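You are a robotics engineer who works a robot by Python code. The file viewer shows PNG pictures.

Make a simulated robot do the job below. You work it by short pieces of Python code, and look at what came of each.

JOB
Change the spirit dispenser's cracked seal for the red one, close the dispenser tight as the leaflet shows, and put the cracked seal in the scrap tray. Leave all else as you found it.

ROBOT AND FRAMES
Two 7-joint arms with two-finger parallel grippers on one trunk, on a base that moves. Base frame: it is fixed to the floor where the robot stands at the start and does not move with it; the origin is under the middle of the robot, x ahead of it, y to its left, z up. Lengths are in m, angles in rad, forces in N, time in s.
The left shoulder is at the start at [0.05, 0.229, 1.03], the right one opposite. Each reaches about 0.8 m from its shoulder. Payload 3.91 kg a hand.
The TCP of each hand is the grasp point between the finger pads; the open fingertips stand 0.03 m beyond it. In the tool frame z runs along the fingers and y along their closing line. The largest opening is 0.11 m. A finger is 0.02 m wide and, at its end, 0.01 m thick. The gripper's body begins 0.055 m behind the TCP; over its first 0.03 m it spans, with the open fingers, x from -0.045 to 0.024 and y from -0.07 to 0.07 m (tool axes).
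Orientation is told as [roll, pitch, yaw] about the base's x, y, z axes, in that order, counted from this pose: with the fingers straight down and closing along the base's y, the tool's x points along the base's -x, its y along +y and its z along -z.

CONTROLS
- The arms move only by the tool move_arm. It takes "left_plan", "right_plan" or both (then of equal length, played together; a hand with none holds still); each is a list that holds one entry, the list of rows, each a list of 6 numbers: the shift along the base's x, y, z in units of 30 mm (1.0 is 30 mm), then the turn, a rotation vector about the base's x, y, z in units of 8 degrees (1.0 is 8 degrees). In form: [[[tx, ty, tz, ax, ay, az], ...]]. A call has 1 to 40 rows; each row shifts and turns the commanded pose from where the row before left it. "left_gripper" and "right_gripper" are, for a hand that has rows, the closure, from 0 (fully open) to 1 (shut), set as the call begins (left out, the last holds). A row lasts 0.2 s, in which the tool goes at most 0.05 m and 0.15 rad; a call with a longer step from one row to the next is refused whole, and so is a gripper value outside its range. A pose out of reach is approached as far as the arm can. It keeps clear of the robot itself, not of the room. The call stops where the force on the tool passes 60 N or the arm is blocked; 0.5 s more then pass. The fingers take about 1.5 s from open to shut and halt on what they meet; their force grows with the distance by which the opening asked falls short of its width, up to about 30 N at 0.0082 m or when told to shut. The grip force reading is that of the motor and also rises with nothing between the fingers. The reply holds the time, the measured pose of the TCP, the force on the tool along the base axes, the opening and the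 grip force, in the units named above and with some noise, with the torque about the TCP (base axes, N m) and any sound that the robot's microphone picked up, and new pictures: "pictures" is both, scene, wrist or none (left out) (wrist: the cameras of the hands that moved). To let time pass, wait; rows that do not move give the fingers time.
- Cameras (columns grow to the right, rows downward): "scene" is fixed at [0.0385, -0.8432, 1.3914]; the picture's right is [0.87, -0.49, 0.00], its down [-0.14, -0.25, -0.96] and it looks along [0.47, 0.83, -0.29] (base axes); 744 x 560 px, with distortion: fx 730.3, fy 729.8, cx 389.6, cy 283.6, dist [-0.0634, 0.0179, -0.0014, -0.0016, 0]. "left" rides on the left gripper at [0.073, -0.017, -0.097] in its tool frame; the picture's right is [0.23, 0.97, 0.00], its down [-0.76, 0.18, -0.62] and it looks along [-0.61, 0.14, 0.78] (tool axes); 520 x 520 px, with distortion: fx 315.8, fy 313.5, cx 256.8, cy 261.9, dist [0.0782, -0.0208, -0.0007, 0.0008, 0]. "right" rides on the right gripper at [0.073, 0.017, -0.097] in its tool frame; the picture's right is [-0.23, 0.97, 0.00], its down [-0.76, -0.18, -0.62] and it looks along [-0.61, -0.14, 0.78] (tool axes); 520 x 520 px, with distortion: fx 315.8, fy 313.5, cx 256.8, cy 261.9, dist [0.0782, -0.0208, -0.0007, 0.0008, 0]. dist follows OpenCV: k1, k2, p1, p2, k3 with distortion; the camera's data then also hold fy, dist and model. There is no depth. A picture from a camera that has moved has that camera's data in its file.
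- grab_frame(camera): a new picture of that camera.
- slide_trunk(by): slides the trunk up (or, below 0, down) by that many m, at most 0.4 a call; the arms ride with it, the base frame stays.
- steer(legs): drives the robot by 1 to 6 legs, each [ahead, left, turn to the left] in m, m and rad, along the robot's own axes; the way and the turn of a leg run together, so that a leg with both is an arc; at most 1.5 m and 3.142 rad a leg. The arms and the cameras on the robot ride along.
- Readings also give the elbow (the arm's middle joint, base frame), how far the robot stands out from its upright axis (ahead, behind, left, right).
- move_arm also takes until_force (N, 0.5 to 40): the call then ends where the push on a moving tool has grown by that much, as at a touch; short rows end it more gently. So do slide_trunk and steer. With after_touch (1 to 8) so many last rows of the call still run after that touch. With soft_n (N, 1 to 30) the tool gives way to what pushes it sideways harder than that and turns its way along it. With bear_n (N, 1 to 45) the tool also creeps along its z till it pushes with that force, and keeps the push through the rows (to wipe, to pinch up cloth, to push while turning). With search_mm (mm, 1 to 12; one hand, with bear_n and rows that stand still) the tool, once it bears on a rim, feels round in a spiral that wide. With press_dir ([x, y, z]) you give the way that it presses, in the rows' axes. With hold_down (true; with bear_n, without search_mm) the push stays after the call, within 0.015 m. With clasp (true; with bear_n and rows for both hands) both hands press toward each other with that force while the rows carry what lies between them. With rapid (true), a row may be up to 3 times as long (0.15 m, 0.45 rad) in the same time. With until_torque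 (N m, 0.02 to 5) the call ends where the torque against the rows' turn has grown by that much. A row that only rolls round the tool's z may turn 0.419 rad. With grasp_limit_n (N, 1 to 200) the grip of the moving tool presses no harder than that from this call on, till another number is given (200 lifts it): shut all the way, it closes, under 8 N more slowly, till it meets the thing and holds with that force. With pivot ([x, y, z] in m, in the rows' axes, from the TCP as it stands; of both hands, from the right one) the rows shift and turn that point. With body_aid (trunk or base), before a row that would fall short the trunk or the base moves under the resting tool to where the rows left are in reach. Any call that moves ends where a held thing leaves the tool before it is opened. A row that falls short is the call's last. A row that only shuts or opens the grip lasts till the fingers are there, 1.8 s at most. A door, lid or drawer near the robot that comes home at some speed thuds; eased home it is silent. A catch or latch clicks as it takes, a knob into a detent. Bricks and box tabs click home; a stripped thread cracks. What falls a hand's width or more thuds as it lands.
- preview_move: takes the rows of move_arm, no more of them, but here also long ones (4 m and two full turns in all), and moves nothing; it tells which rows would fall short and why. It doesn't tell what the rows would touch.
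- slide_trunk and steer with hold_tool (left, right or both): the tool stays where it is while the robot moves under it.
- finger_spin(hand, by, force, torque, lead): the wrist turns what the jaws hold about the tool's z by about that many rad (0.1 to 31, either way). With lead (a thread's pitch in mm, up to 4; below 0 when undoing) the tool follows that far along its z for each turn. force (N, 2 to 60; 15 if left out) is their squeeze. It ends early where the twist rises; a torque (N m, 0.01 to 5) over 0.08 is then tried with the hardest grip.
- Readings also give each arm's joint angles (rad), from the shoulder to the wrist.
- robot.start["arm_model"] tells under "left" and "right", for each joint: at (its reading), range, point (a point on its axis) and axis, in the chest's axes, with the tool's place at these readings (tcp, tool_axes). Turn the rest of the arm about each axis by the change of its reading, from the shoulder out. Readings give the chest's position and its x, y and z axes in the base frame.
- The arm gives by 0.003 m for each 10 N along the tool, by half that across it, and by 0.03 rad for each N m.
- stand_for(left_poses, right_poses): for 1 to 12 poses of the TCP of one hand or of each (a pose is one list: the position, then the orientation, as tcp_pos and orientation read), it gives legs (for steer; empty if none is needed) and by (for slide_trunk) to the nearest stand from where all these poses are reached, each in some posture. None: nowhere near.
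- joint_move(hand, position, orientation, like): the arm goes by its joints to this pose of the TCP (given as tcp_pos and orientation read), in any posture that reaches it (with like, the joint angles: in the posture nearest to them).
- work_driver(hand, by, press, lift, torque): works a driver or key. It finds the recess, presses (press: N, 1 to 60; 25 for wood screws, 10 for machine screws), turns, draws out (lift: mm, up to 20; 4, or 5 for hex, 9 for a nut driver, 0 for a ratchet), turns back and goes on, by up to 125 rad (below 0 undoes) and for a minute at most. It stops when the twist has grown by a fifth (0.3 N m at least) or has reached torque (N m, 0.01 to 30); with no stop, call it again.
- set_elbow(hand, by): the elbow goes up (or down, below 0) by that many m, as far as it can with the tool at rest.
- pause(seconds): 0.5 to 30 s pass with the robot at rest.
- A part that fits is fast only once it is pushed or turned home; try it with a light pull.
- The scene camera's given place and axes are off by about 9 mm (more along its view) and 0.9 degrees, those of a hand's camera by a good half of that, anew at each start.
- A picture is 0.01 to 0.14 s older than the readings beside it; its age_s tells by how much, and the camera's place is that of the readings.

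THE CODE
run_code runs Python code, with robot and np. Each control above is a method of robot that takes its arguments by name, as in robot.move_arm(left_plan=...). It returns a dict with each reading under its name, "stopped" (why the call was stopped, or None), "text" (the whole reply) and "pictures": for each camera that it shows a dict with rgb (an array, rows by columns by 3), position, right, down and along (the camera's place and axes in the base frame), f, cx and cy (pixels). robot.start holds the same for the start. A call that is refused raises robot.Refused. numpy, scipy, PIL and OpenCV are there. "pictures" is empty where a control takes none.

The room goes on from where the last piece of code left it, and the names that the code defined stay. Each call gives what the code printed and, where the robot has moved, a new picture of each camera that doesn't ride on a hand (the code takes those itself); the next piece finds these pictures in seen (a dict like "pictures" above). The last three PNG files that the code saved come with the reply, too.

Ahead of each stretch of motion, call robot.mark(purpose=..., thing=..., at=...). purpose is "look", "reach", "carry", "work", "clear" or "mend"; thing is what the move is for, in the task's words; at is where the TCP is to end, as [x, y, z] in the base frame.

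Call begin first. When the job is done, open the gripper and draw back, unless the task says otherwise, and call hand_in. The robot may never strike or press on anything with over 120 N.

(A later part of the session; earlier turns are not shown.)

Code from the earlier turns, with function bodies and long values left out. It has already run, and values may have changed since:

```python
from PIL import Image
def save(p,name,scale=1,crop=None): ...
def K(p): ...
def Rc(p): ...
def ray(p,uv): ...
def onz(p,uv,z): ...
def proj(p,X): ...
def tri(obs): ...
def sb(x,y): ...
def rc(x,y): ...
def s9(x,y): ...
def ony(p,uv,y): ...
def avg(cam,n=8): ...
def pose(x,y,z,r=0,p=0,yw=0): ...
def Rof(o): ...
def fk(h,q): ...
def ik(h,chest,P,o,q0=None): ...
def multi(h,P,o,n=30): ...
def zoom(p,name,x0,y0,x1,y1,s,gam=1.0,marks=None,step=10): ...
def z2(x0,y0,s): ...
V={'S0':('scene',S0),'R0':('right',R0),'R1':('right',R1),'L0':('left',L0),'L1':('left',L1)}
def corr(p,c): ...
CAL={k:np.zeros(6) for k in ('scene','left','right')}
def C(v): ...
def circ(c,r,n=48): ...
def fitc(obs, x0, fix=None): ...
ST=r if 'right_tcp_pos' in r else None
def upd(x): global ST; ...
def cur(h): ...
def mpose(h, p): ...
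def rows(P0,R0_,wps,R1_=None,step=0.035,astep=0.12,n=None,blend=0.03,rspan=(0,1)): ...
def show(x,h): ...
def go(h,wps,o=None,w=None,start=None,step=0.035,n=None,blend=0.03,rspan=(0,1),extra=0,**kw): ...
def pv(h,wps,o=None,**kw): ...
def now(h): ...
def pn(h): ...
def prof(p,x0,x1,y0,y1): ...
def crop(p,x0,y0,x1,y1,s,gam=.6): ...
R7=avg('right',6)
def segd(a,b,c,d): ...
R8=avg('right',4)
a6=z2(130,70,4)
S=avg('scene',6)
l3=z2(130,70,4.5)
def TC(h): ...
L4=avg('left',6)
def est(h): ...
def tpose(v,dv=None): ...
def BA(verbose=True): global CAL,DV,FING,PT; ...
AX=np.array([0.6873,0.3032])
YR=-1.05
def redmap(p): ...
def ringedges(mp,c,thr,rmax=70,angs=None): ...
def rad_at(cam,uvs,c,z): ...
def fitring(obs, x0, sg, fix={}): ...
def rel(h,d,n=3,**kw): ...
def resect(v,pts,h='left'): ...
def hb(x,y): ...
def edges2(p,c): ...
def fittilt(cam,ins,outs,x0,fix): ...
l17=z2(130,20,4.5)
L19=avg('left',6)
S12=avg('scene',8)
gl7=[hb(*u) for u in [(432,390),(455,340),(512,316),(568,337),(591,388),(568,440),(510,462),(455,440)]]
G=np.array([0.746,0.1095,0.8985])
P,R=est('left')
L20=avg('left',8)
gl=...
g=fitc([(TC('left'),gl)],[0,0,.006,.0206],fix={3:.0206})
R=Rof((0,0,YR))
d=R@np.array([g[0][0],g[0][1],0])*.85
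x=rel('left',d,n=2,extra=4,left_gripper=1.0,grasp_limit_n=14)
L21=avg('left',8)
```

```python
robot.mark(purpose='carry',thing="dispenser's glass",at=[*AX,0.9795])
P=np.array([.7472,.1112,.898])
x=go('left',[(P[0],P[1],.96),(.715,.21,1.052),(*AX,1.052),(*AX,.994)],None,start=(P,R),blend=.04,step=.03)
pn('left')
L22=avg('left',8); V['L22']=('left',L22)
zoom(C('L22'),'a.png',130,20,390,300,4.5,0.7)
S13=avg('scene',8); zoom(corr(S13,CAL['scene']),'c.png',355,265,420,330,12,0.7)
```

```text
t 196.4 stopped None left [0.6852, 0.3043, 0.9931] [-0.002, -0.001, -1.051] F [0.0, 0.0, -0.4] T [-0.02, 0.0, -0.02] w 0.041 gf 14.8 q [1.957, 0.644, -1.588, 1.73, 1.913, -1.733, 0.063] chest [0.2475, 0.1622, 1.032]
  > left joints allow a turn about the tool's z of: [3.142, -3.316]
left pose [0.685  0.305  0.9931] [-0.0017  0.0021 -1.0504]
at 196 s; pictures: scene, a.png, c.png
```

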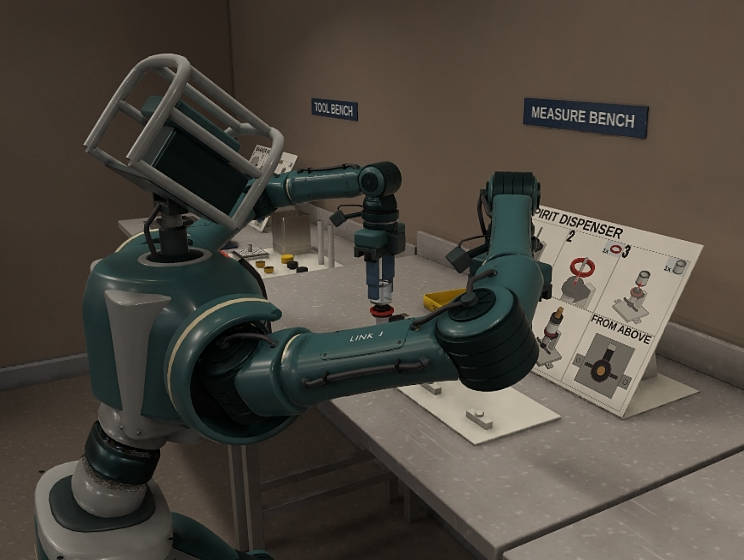

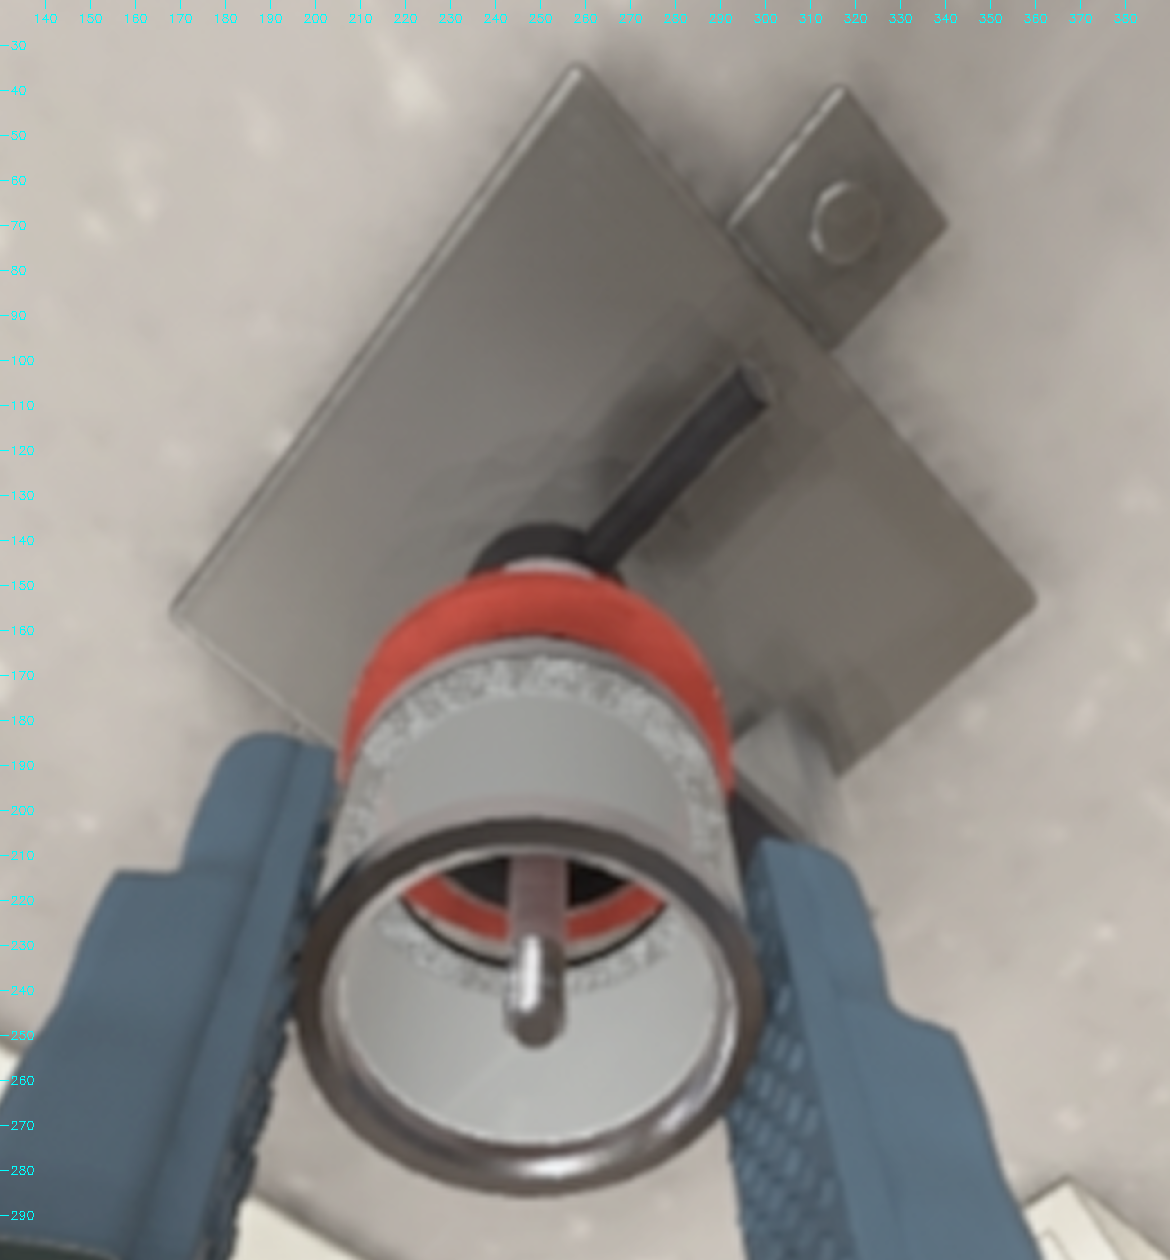

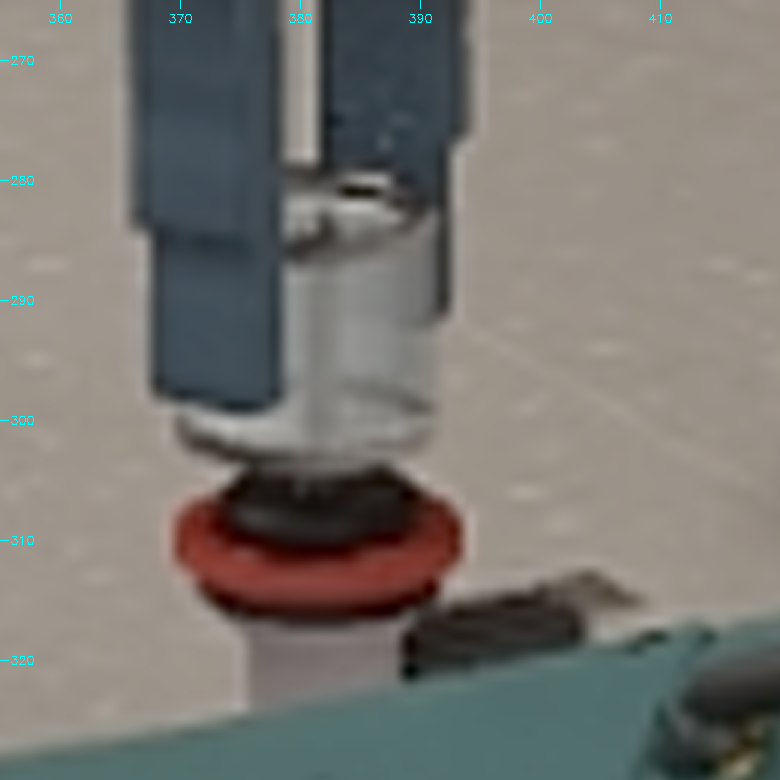

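```python
P,R=resect('L22',{'rod':l17(535,1031),'plFR':l17(171,611),'plBL':l17(1038,603),'plFL':l17(579,66),'scrL':l17(846,222)})
a=R.T@(np.r_[AX,.942]-P); print(a)
gl=[l17(*u) for u in [(296,1000),(325,915),(408,845),(531,816),(655,847),(737,918),(765,1008),(737,1095),(655,1167),(531,1196),(408,1165),(325,1090)]]
g=fitc([(TC('left'),gl)],[0,0,.006,.0206],fix={3:.0206}); print(g)
d=R@np.array([a[0]-g[0][0],a[1]-g[0][1],0])*.85; d[2]=-.004; print(d)
x=rel('left',d,n=2)
L23=avg('left',8); V['L23']=('left',L23)
zoom(C('L23'),'a.png',130,20,390,300,4.5,0.7)
```

```text
res [-0.2 -0.1  0.3  0.5  0.2 -0.1  0.3 -0.5 -0.4  0.3]
L22 [0.6854 0.3048 0.9931] [ 0.0019  0.0014 -1.0476]
[-0.0024  0.0007  0.0511]
(array([-0.0005,  0.0003,  0.0053,  0.0206]), np.float64(0.19))
[ 0.0011 -0.0012 -0.004 ]
t 197.1 stopped None left [0.6889, 0.3025, 0.9893] [-0.003, -0.001, -1.049] F [0.0, -0.2, -0.4] T [0.01, -0.01, 0.0] w 0.041 gf 14.6 q [1.948, 0.641, -1.59, 1.726, 1.904, -1.724, 0.061] chest [0.2475, 0.1621, 1.032]
  > left joints allow a turn about the tool's z of: [3.142, -3.316]
at 197 s; pictures: scene, a.png
```

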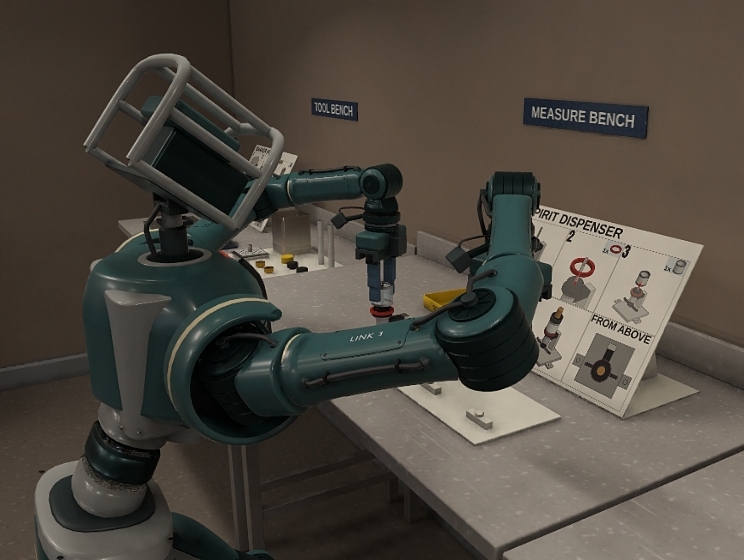

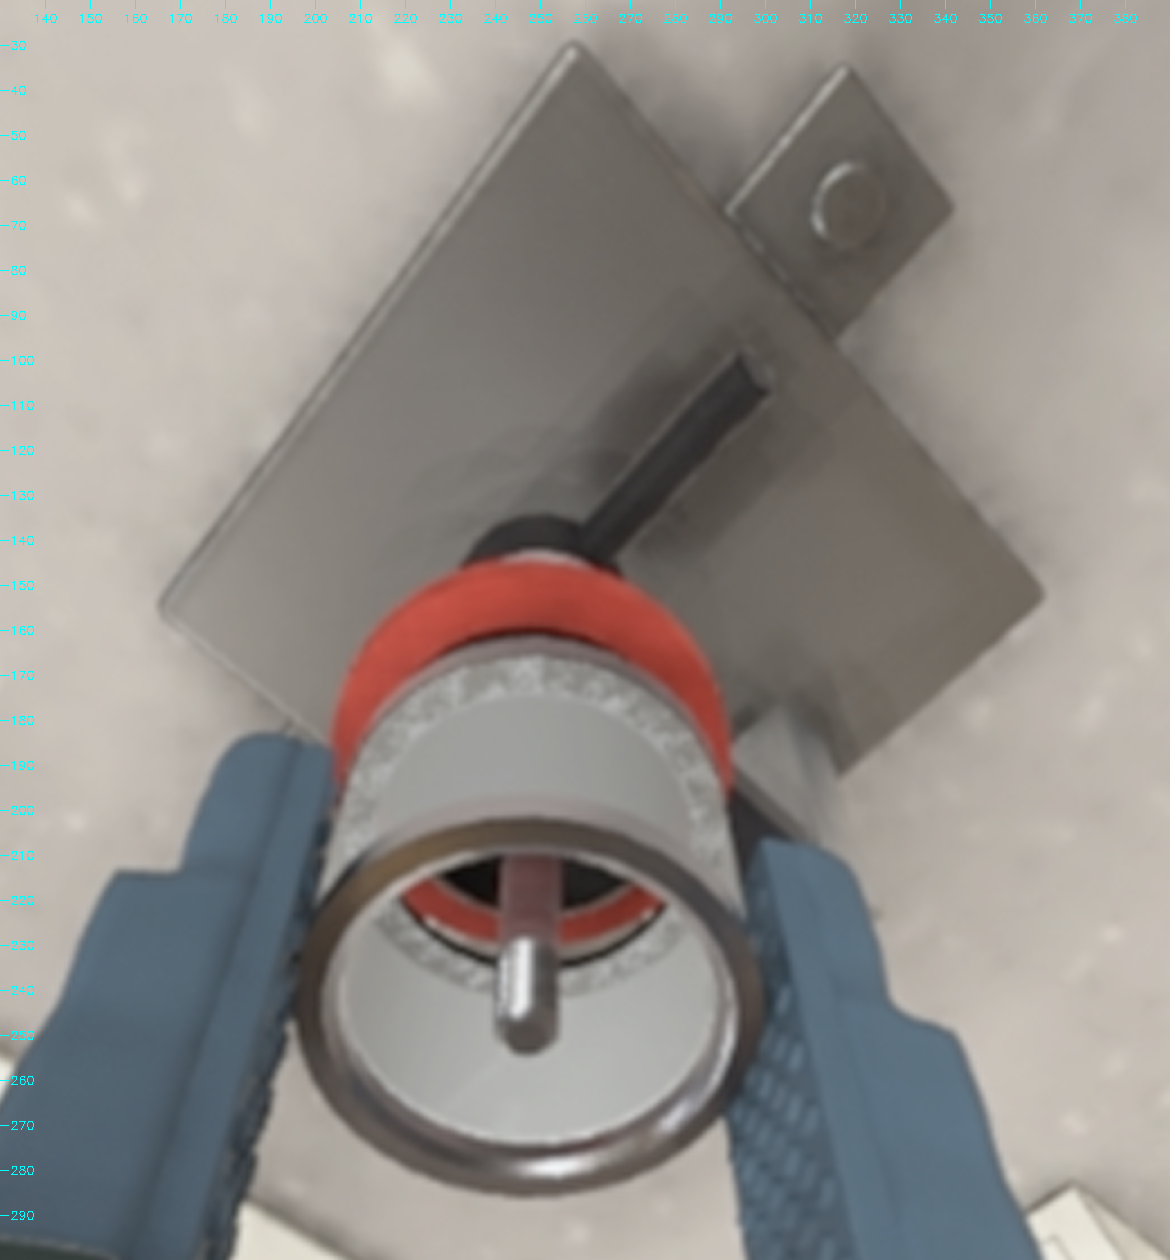

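```python
P,R=resect('L23',{'rod':l17(526,1036),'plFR':l17(159,606),'plBL':l17(1045,597),'plFL':l17(575,44),'scrL':l17(848,205)})
a=R.T@(np.r_[AX,.942]-P); print(a)
e=np.array([a[0]-g[0][0],a[1]-g[0][1],0]); print('offset',e)
d=R@e*.6; d[2]=0
rw=[[d[0]/.03,d[1]/.03,-.001/.03,0,0,0]]+[[0,0,-.0018/.03,0,0,0]]*8
x=upd(robot.move_arm(left_plan=[rw],until_force=5)); show(x,'left')
pn('left')
L24=avg('left',8); V['L24']=('left',L24)
Image.fromarray(np.hstack([crop(p,175,130,325,300,5,.7) for p in (L4,L24)])).save('a.png')
S14=avg('scene',8); zoom(corr(S14,CAL['scene']),'c.png',355,265,420,330,12,0.7)
```

```text
res [-0.2 -0.   0.4  0.4  0.1 -0.1  0.2 -0.5 -0.3  0.3]
L23 [0.6876 0.3034 0.9888] [ 0.0011  0.0019 -1.048 ]
[-0.0001 -0.0005  0.0468]
offset [ 0.0004 -0.0007  0.    ]
t 199.5 stopped stopped in row 9 (left hand): the force on the tool changed by as much as was asked; the commanded pose now lies on the row's line, as far along as the tool got left [0.6876, 0.3009, 0.9793] [0.0, 0.0, -1.051] F [0.0, -0.1, 1.0] T [0.01, -0.03, 0.03] w 0.041 gf 14.1 q [1.939, 0.648, -1.614, 1.747, 1.894, -1.693, 0.066] chest [0.2457, 0.163, 1.0352]
  > left joints allow a turn about the tool's z of: [3.142, -3.316]
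  > stopped in row 9 (left hand): the force on the tool changed by as much as was asked; the commanded pose now lies on the row's line, as far along as the tool got
left pose [0.6863 0.3023 0.9782] [-0.0011  0.0011 -1.0483]
at 200 s; pictures: scene, a.png, c.png
```

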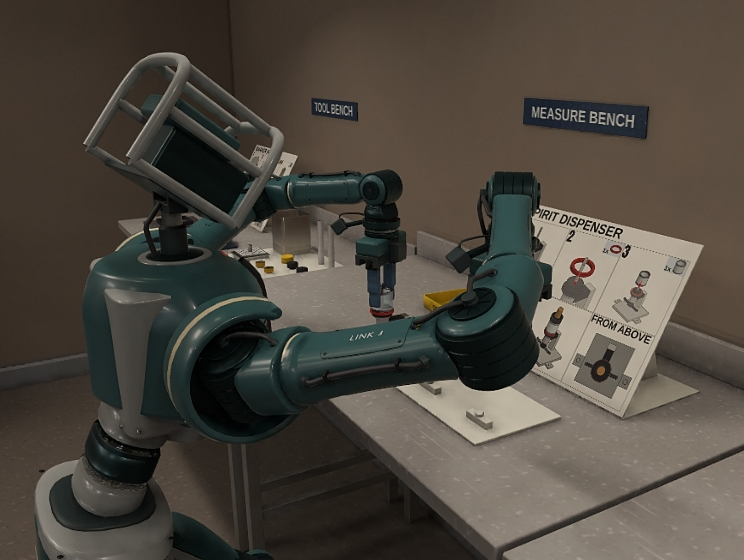

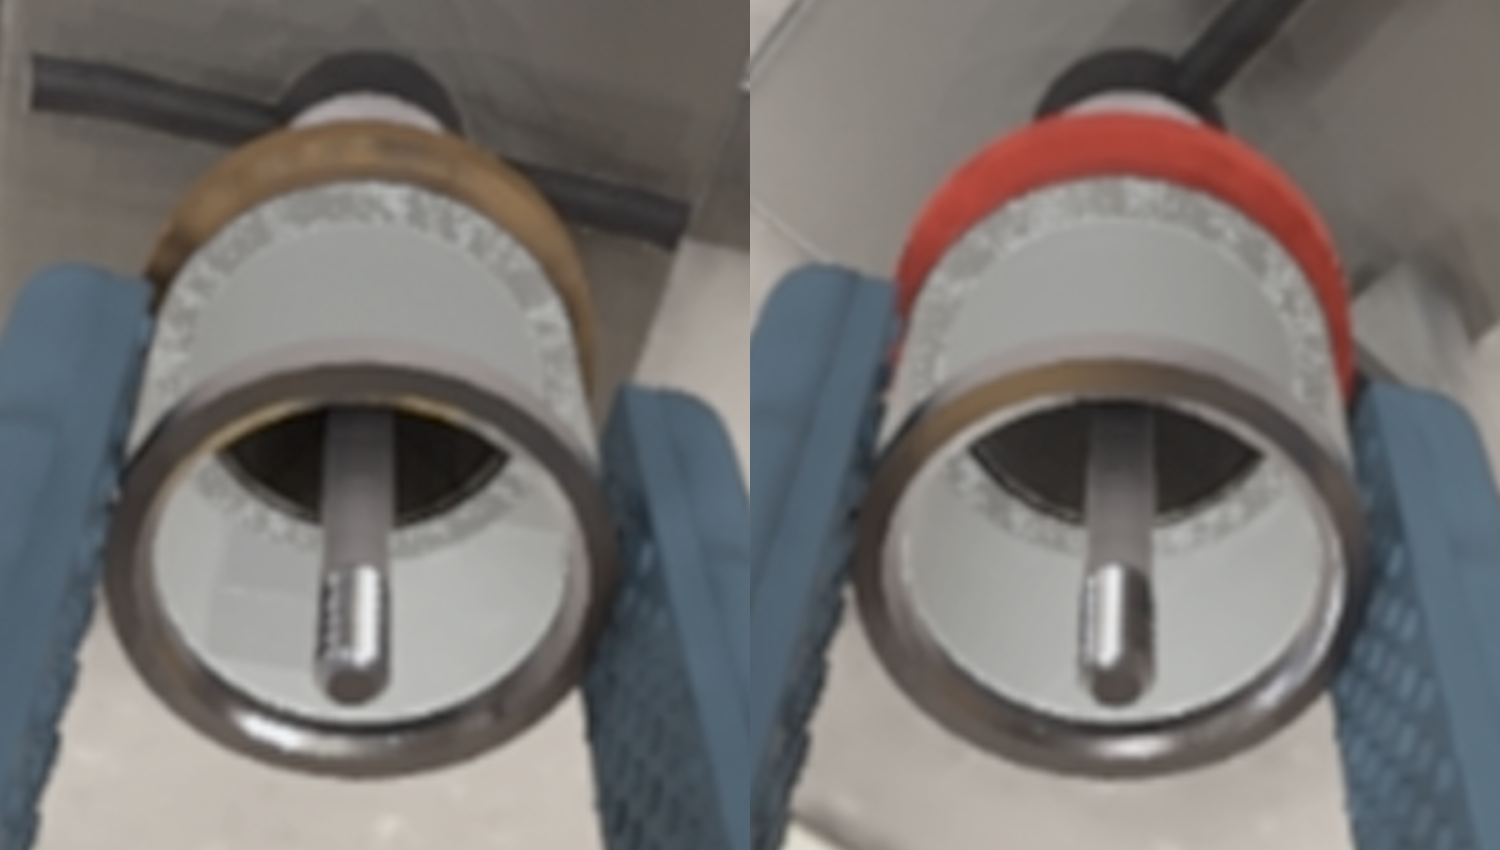

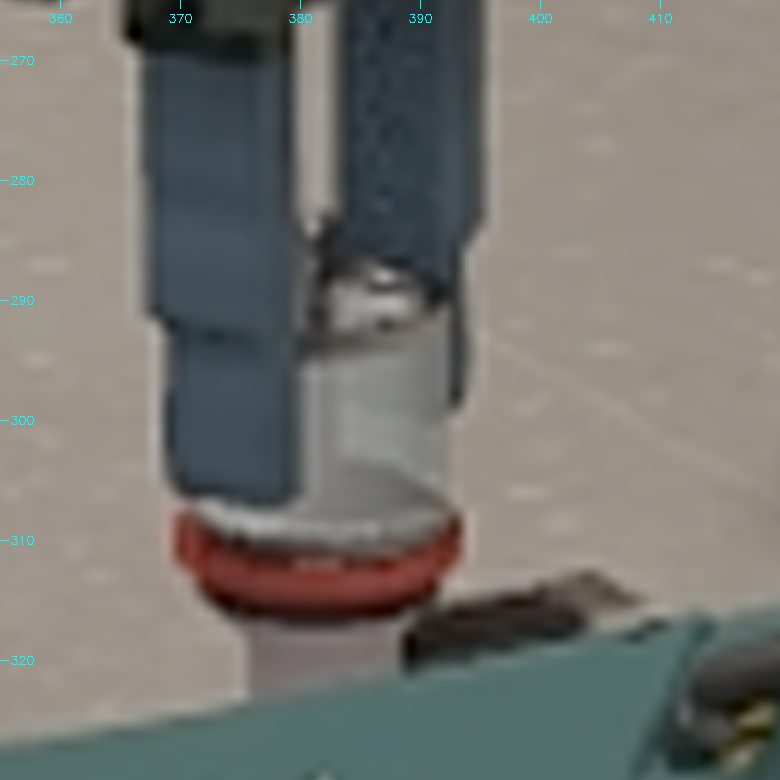

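```python
LP=(0.60,0.54,1.12)
robot.mark(purpose='clear',thing="dispenser's glass",at=list(LP))
P,R=est('left')
rw=[[0]*6]*2+rows(P,R,[P+[0,0,.065],(.66,.38,1.09),LP],Rof((0,-.2,YR)),blend=.04,rspan=(.25,1))
print(robot.preview_move(left_plan=[rw])['text'])
x=upd(robot.move_arm(left_plan=[rw],left_gripper=1-.07/.11)); show(x,'left')
L25=avg('left',8); V['L25']=('left',L25); save(L25,'a.png',2)
S15=avg('scene',10); Image.fromarray(np.hstack([crop(p,362,275,405,325,14,.7) for p in (S,S15)])).save('b.png')
R9=avg('right',6); Image.fromarray(np.hstack([crop(p,185,160,330,310,5,.6) for p in (R8,R9)])).save('c.png'); print(ST['right_grip_width'],ST['right_tcp_pos'],now('right')[0])
```

```text
every row is in reach
t 203.3 stopped None left [0.5991, 0.5393, 1.1193] [-0.001, -0.205, -1.055] F [-0.2, -0.2, -0.2] T [-0.04, -0.03, 0.0] w 0.07 gf 0.1 q [2.517, 1.264, -1.798, 1.698, 2.093, -2.016, -0.459] chest [0.2462, 0.1614, 1.0336]
  > left joints allow a turn about the tool's z of: [2.443, -3.491]
0.0417 [0.6611, -0.1009, 1.0305] [ 0.6604 -0.1013  1.0299]
at 203 s; pictures: scene, a.png, b.png, c.png
```

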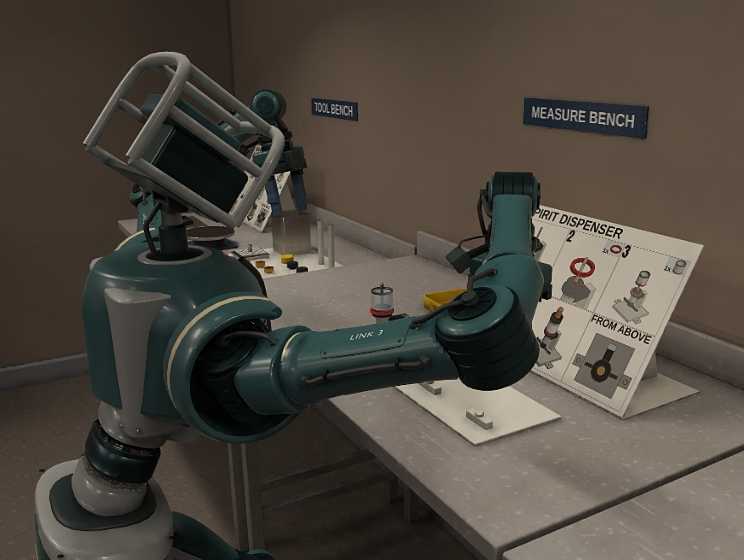

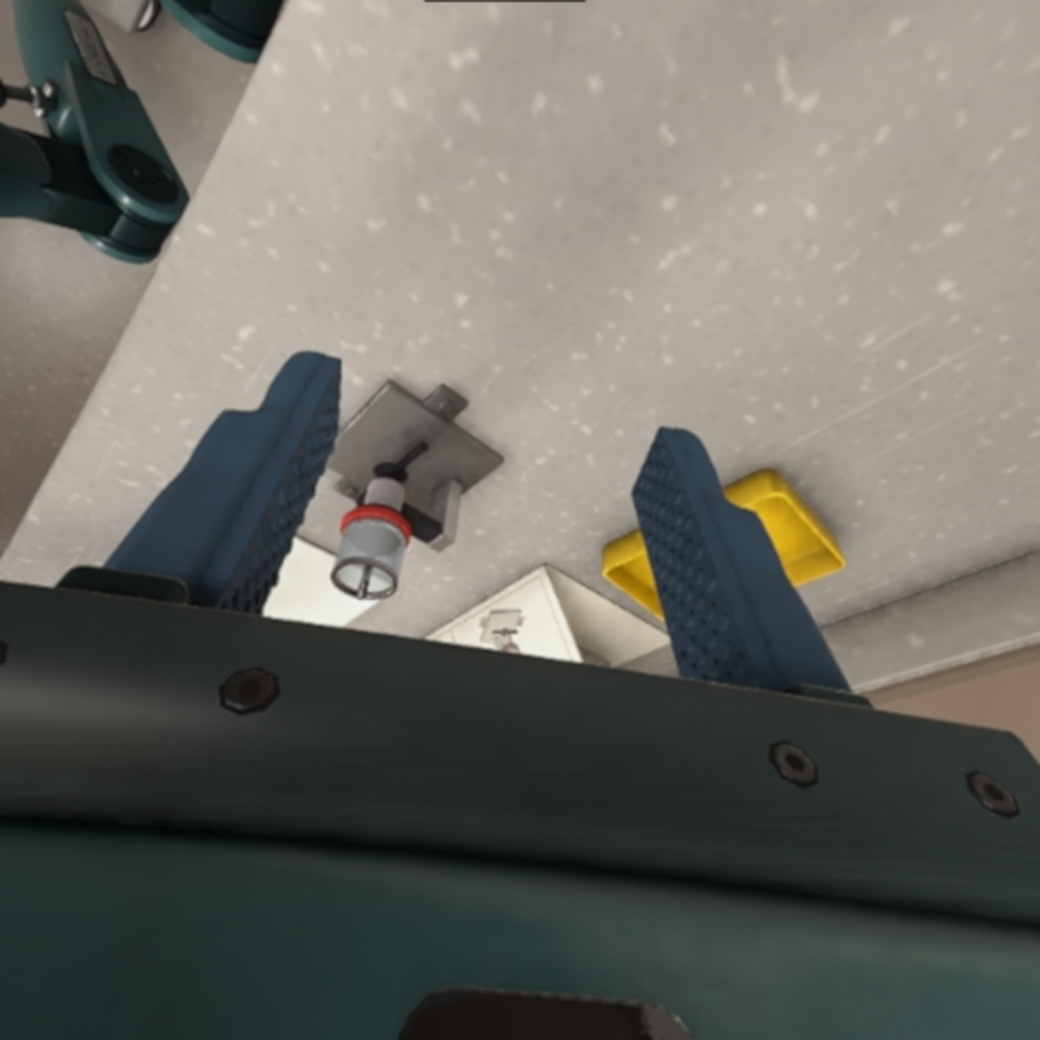

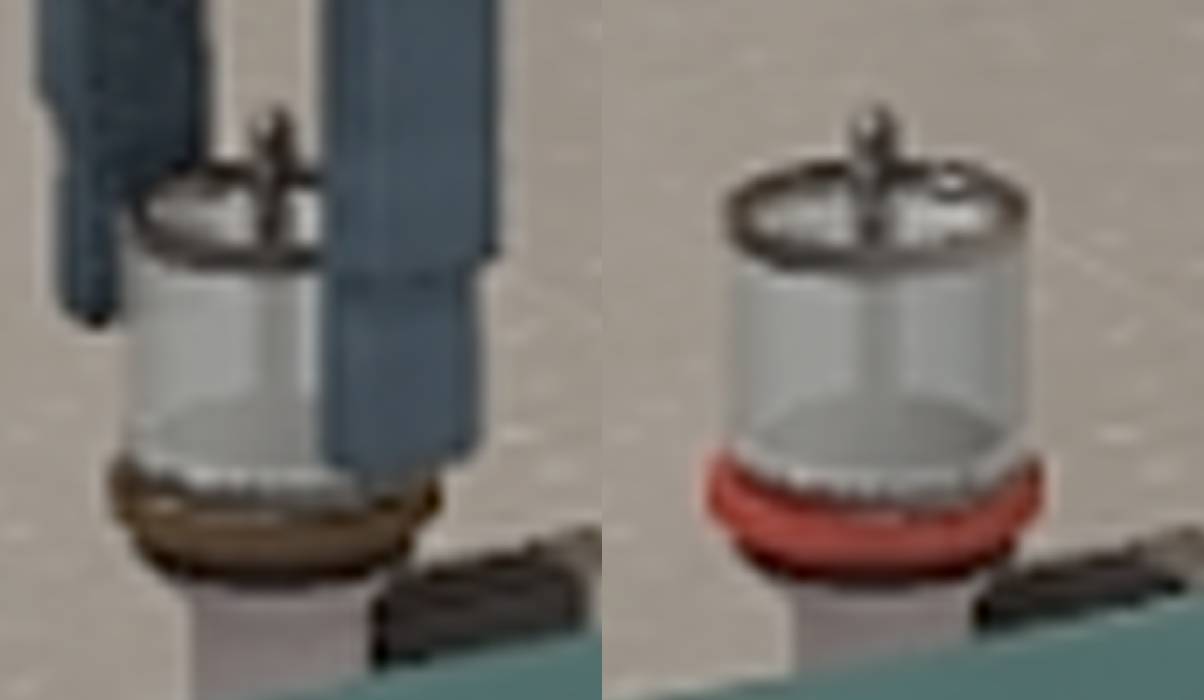

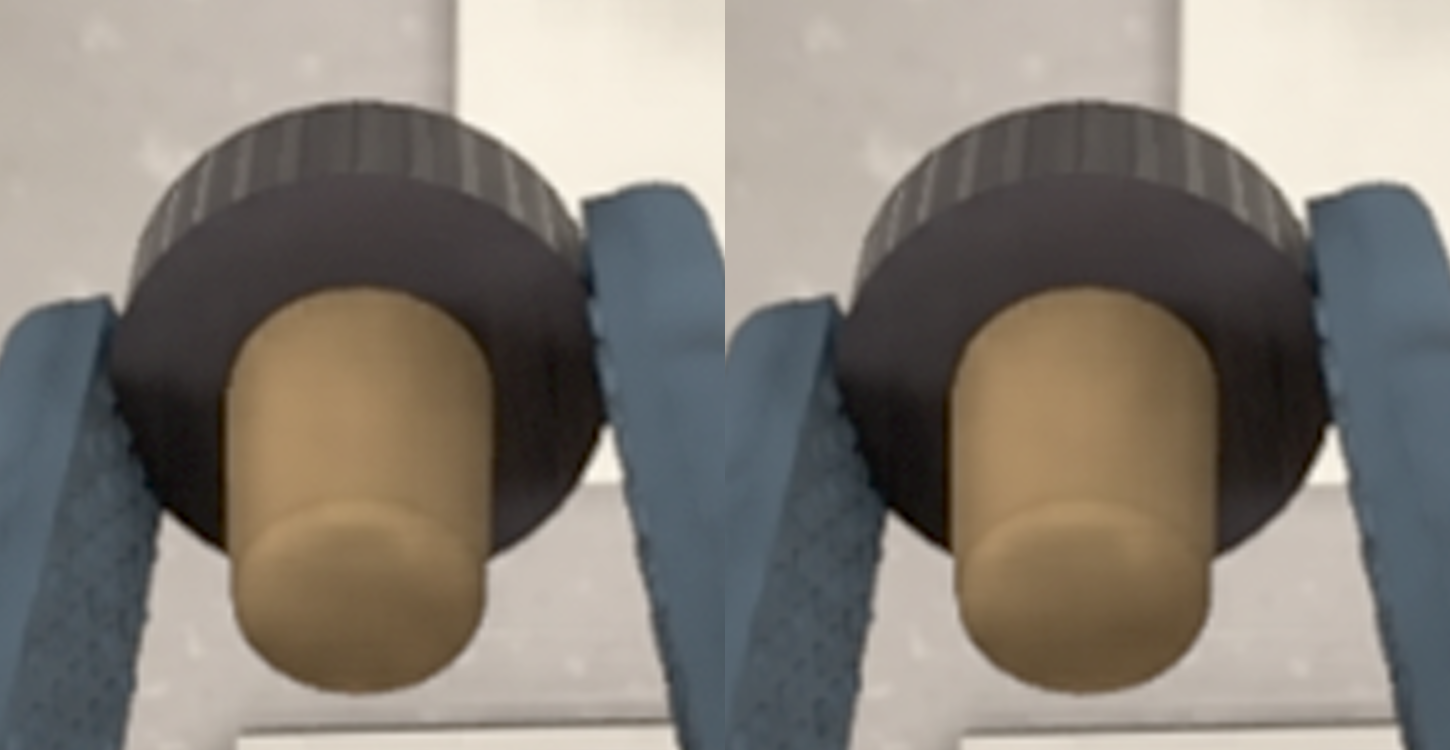

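```python
r9=z2(185,160,5)
capo=[r9(x-725,y) for x,y in [(836,370),(870,270),(960,198),(1083,173),(1210,200),(1295,275),(1328,380),(1300,480),(1235,548),(930,540),(865,470)]]
print('cap top in tool',fitc([(TC('right'),capo)],[0,0,.018,.0216],fix={3:.0216}))
cko=[r9(x-725,y) for x,y in [(957,597),(995,665),(1083,693),(1172,665),(1210,597),(1170,525),(1083,500),(997,525)]]
print('cork top in tool',fitc([(TC('right'),cko)],[0,0,-.008,.0095],fix={2:-.0075}))
P7,R7_=tpose('R7'); print('axis in tool at R7',R7_.T@(np.r_[AX,.98]-P7))
robot.mark(purpose='carry',thing="spirit dispenser's cap",at=[*AX,1.011])
P=np.array([.6608,-.1012,1.0305]); R=est('right')[1]
x=go('right',[(.675,.15,1.056),(.688,.3034,1.056),(.688,.3034,1.030)],(0.005,0,0.72),start=(P,R),blend=.03,rspan=(0,.85))
pn('right')
R10=avg('right',8); V['R10']=('right',R10)
zoom(C('R10'),'a.png',130,20,390,310,4.5,0.7)
L26=avg('left',8); zoom(L26,'b.png',140,180,260,330,7,0.7)
```

```text
cap top in tool (array([ 0.0012, -0.0002,  0.0182,  0.0216]), np.float64(0.47))
cork top in tool (array([ 0.0003, -0.0002, -0.0075,  0.0096]), np.float64(0.2))
axis in tool at R7 [0.0011 0.0001 0.0348]
t 207.0 stopped None right [0.6909, 0.3034, 1.0309] [0.003, -0.005, 0.722] F [-0.9, 0.3, -0.6] T [-0.04, -0.01, 0.0] w 0.0417 gf 29.5 q [2.005, -0.283, -1.555, 0.86, -1.182, 1.752, -2.683] chest [0.2463, 0.1614, 1.0341]
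  > right joints allow a turn about the tool's z of: [4.363, -0.349]
right pose [0.6901 0.3043 1.0292] [ 0.0031 -0.0031  0.7219]
at 207 s; pictures: scene, a.png, b.png
```

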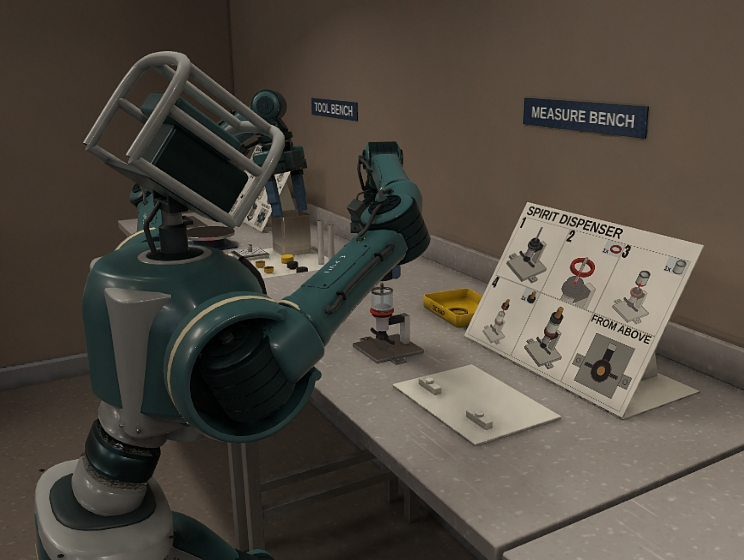

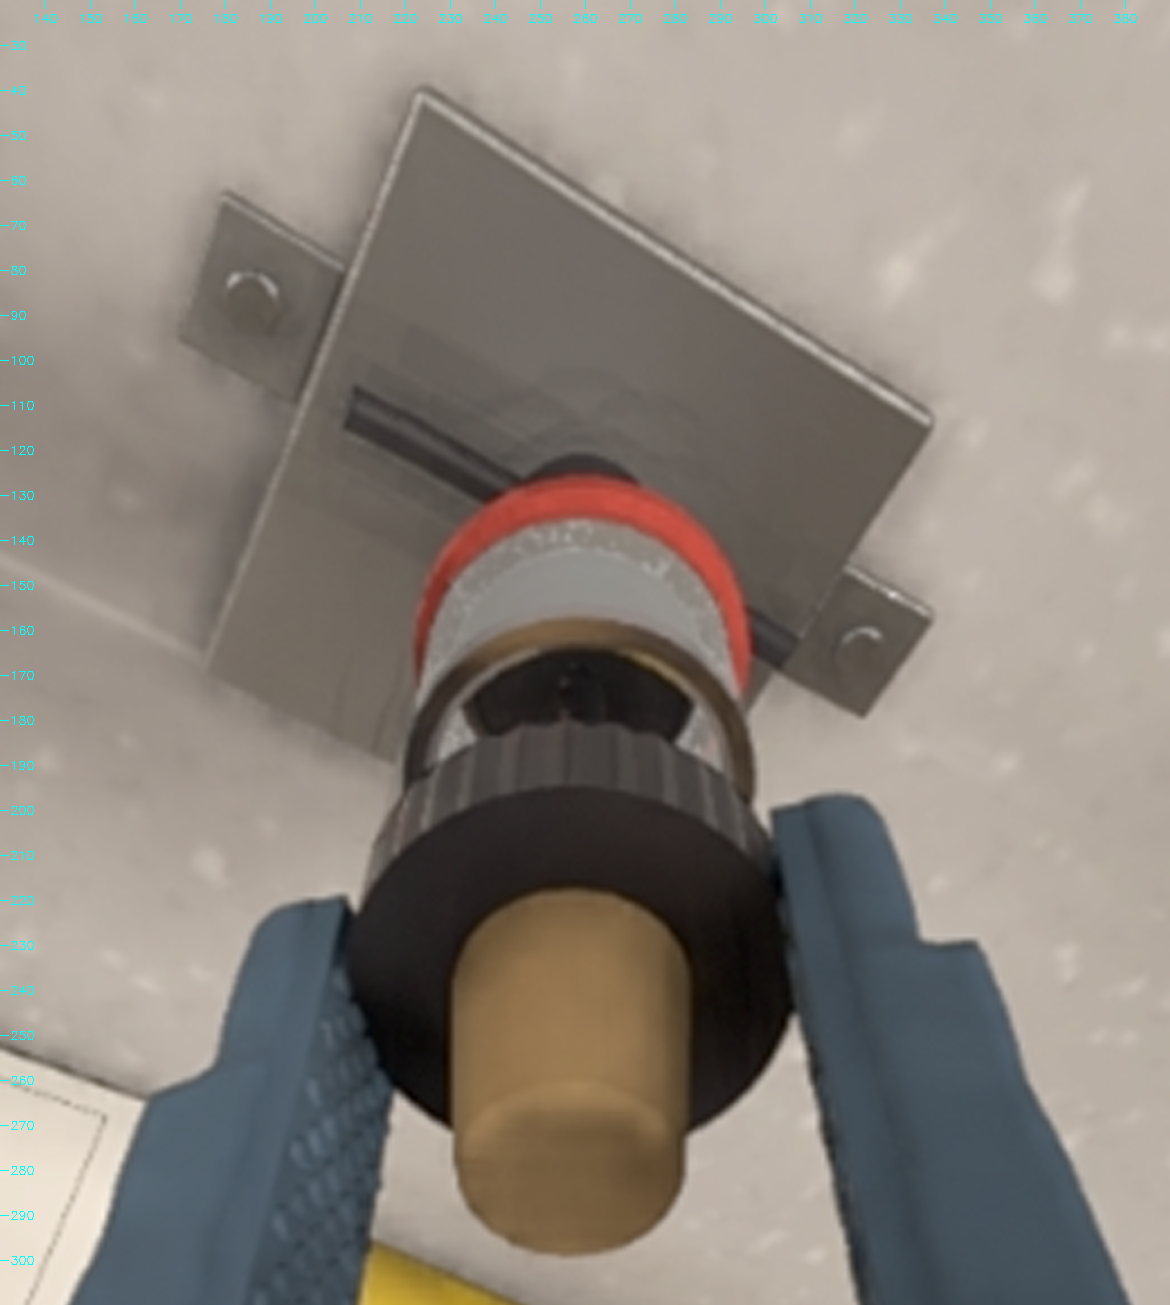

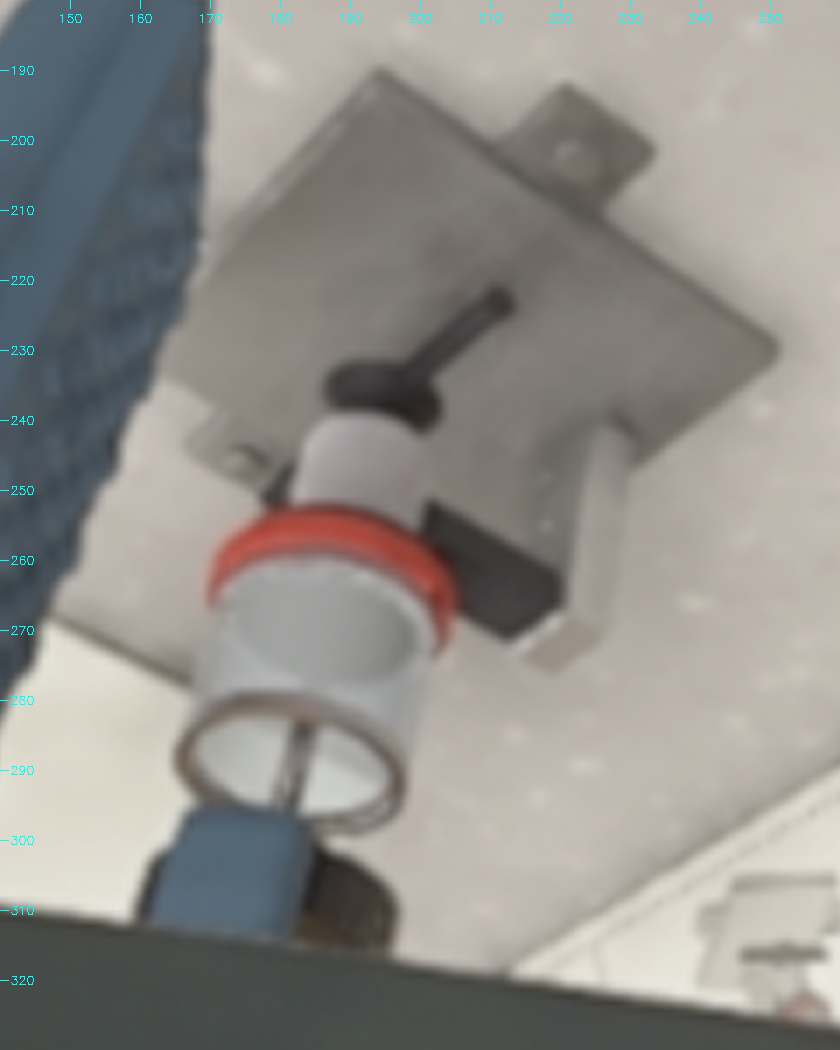

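```python
P,R=resect('R10',{'plFL':l17(934,421),'plBR':l17(207,668),'scrR':l17(253,297),'scrL':l17(861,649),'plFR':l17(421,92)},'right')
a=R.T@(np.r_[AX,.985]-P); print('axis in tool',a)
rim=[l17(*u) for u in [(404,775),(420,712),(480,646),(577,617),(680,646),(738,712),(754,780)]]
print('rim world',fitc([(C('R10'),rim)],[*AX,.9735,.0206],fix={3:.0206,2:.9735}))
print('rim tool',fitc([(TC('right'),rim)],[0,0,.056,.0206],fix={3:.0206,2:P[2]-.9735}))
rim7=[a6(*u) for u in [(365,482),(420,440),(507,420),(595,440),(648,482)]]
print('rim7 world',fitc([(C('R7'),rim7)],[*AX,.9735,.0206],fix={3:.0206,2:.9735}))
```

```text
res [ 0.2 -0.1 -0.3 -0.3 -0.1  0.6  0.   0.1  0.1 -0.2]
R10 [0.6904 0.3035 1.0309] [ 0.0024 -0.003   0.7215]
axis in tool [0.0027 0.0017 0.0459]
rim world (array([0.6879, 0.3028, 0.9735, 0.0206]), np.float64(0.12))
rim tool (array([0.0025, 0.001 , 0.0574, 0.0206]), np.float64(0.12))
rim7 world (array([0.6878, 0.303 , 0.9735, 0.0206]), np.float64(0.41))
at 207 s; pictures: none, as the robot has not moved
```

```python
d=R@np.array([.0015,.0013,0]); d[2]=-.008; print(d)
x=rel('right',d,n=3)
pn('right')
R11=avg('right',8); V['R11']=('right',R11)
zoom(C('R11'),'a.png',130,20,390,310,4.5,0.7)
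```

```text
[-0.002 -0.    -0.008]
t 208.0 stopped None right [0.6858, 0.3025, 1.0228] [0.001, -0.005, 0.722] F [-0.3, -0.5, -0.1] T [0.06, 0.02, 0.04] w 0.0417 gf 29.1 q [1.993, -0.267, -1.559, 0.908, -1.185, 1.733, -2.658] chest [0.2463, 0.1613, 1.0341]
  > right joints allow a turn about the tool's z of: [4.363, -0.349]
right pose [0.6863 0.3031 1.0221] [ 0.0022 -0.0026  0.7233]
at 208 s; pictures: scene, a.png
```

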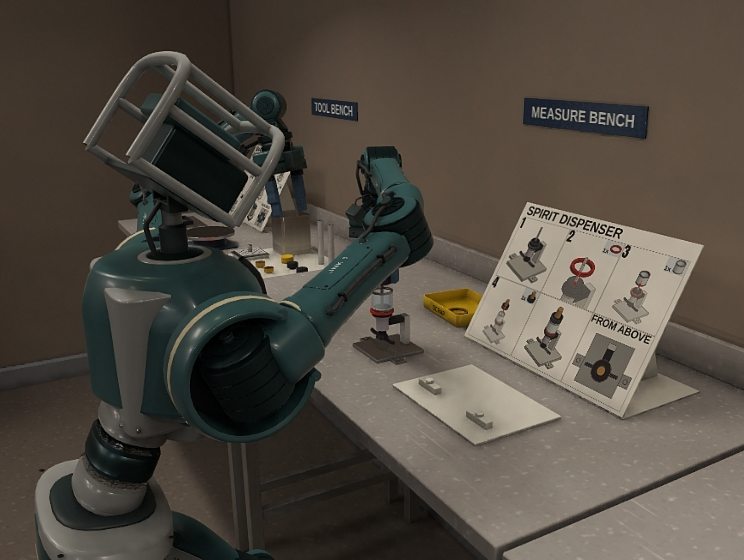

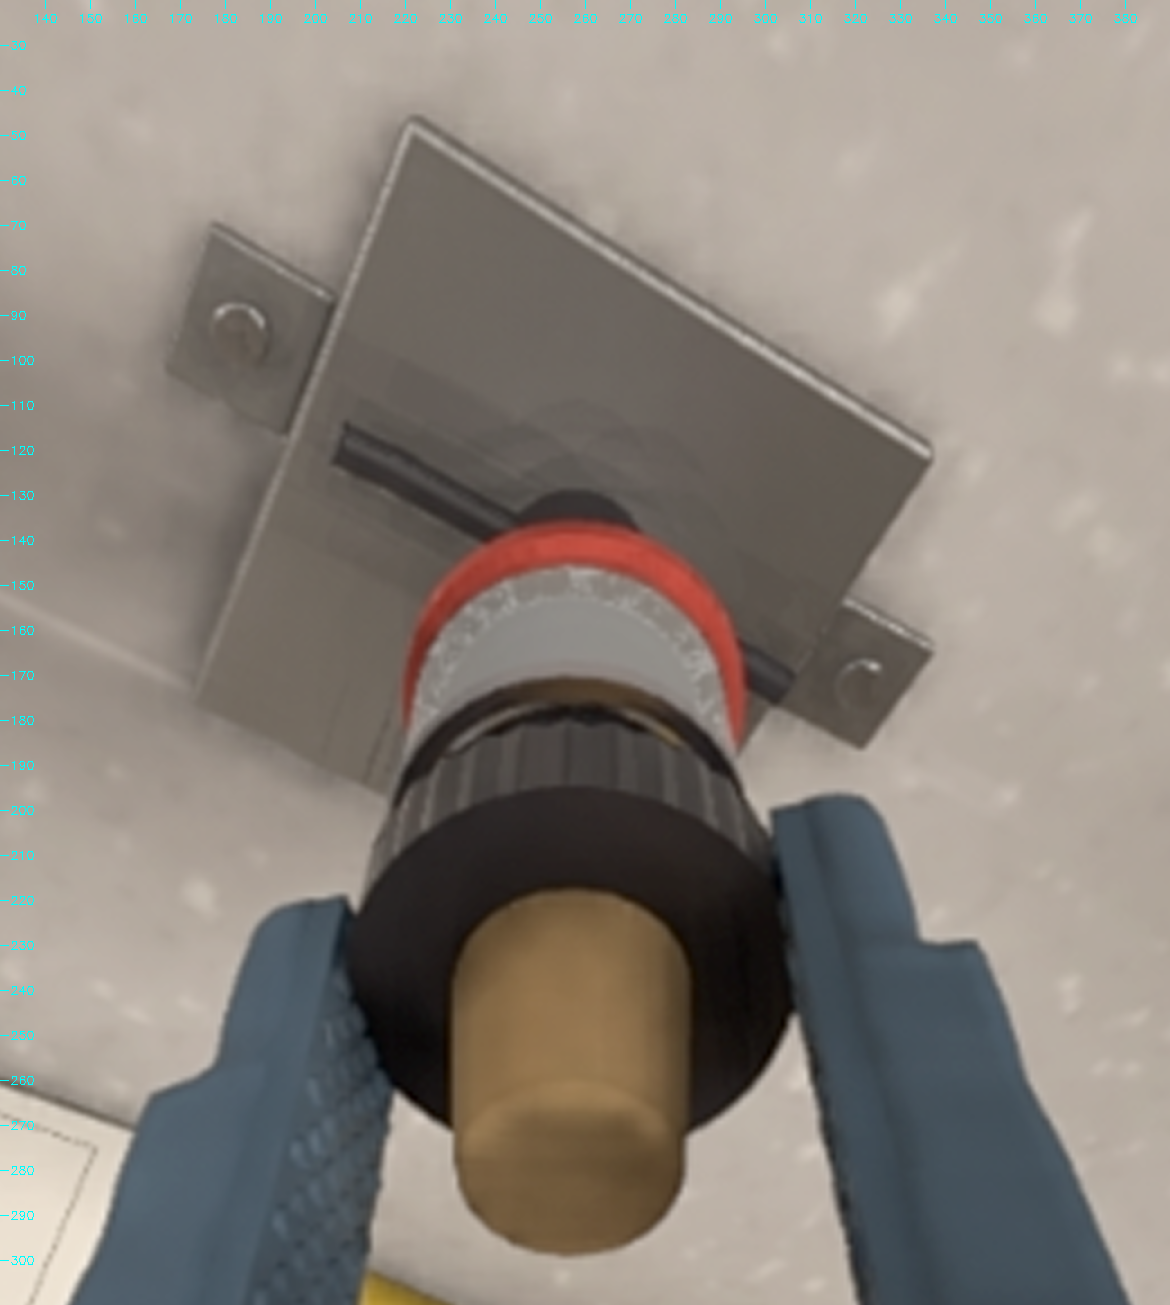

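```python
P,R=resect('R11',{'plFL':l17(935,455),'plBR':l17(196,698),'scrR':l17(240,331),'scrL':l17(860,682),'plFR':l17(411,122)},'right')
a=R.T@(np.r_[AX,.985]-P); print('axis in tool',a)
rim=[l17(*u) for u in [(403,772),(440,722),(505,687),(572,676),(640,687),(700,722),(735,772)]]
print('rim tool',fitc([(TC('right'),rim)],[0,0,.056,.0206],fix={3:.0206,2:P[2]-.9735}))
print('rim7 tool',fitc([(TC('right'),rim7)],[0,0,.056,.0206],fix={3:.0206,2:P7[2]-.9735}))
```

```text
res [-0.1 -0.3 -0.3  0.1  0.1  0.1 -0.   0.2  0.2  0. ]
R11 [0.687  0.3031 1.0227] [ 0.0011 -0.0034  0.7227]
axis in tool [-0.0002 -0.0002  0.0377]
rim tool (array([-0.0002, -0.0007,  0.0492,  0.0206]), np.float64(0.23))
rim7 tool (array([ 0.0009, -0.0003,  0.0412,  0.0206]), np.float64(0.41))
at 208 s; pictures: none, as the robot has not moved
```

```python
d=R@np.array([-.0011,-.0002,0])
rw=[[d[0]/.03,d[1]/.03,-.0015/.03,0,0,0]]+[[0,0,-.0018/.03,0,0,0]]*10
x=upd(robot.move_arm(right_plan=[rw],until_force=5)); show(x,'right')
pn('right')
R12=avg('right',8); V['R12']=('right',R12)
Image.fromarray(np.hstack([crop(p,185,110,330,310,4.5,.6) for p in (R7,R12)])).save('a.png')
zoom(C('R12'),'b.png',130,20,390,310,4.5,0.7)
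L27=avg('left',8); zoom(L27,'c.png',140,220,240,330,8,0.7)
```

```text
t 210.2 stopped stopped in row 9 (right hand): the force on the tool changed by as much as was asked; the commanded pose now lies on the row's line, as far along as the tool got right [0.6873, 0.3035, 1.0105] [0.001, -0.003, 0.722] F [1.1, -0.1, 0.5] T [-0.05, -0.01, 0.01] w 0.0417 gf 29.3 q [1.97, -0.262, -1.571, 0.927, -1.197, 1.712, -2.649] chest [0.2463, 0.1613, 1.0341]
  > right joints allow a turn about the tool's z of: [4.712, -0.349]
  > stopped in row 9 (right hand): the force on the tool changed by as much as was asked; the commanded pose now lies on the row's line, as far along as the tool got
right pose [0.6877 0.3031 1.0095] [ 0.0018 -0.0034  0.7218]
at 210 s; pictures: scene, a.png, b.png, c.png
```

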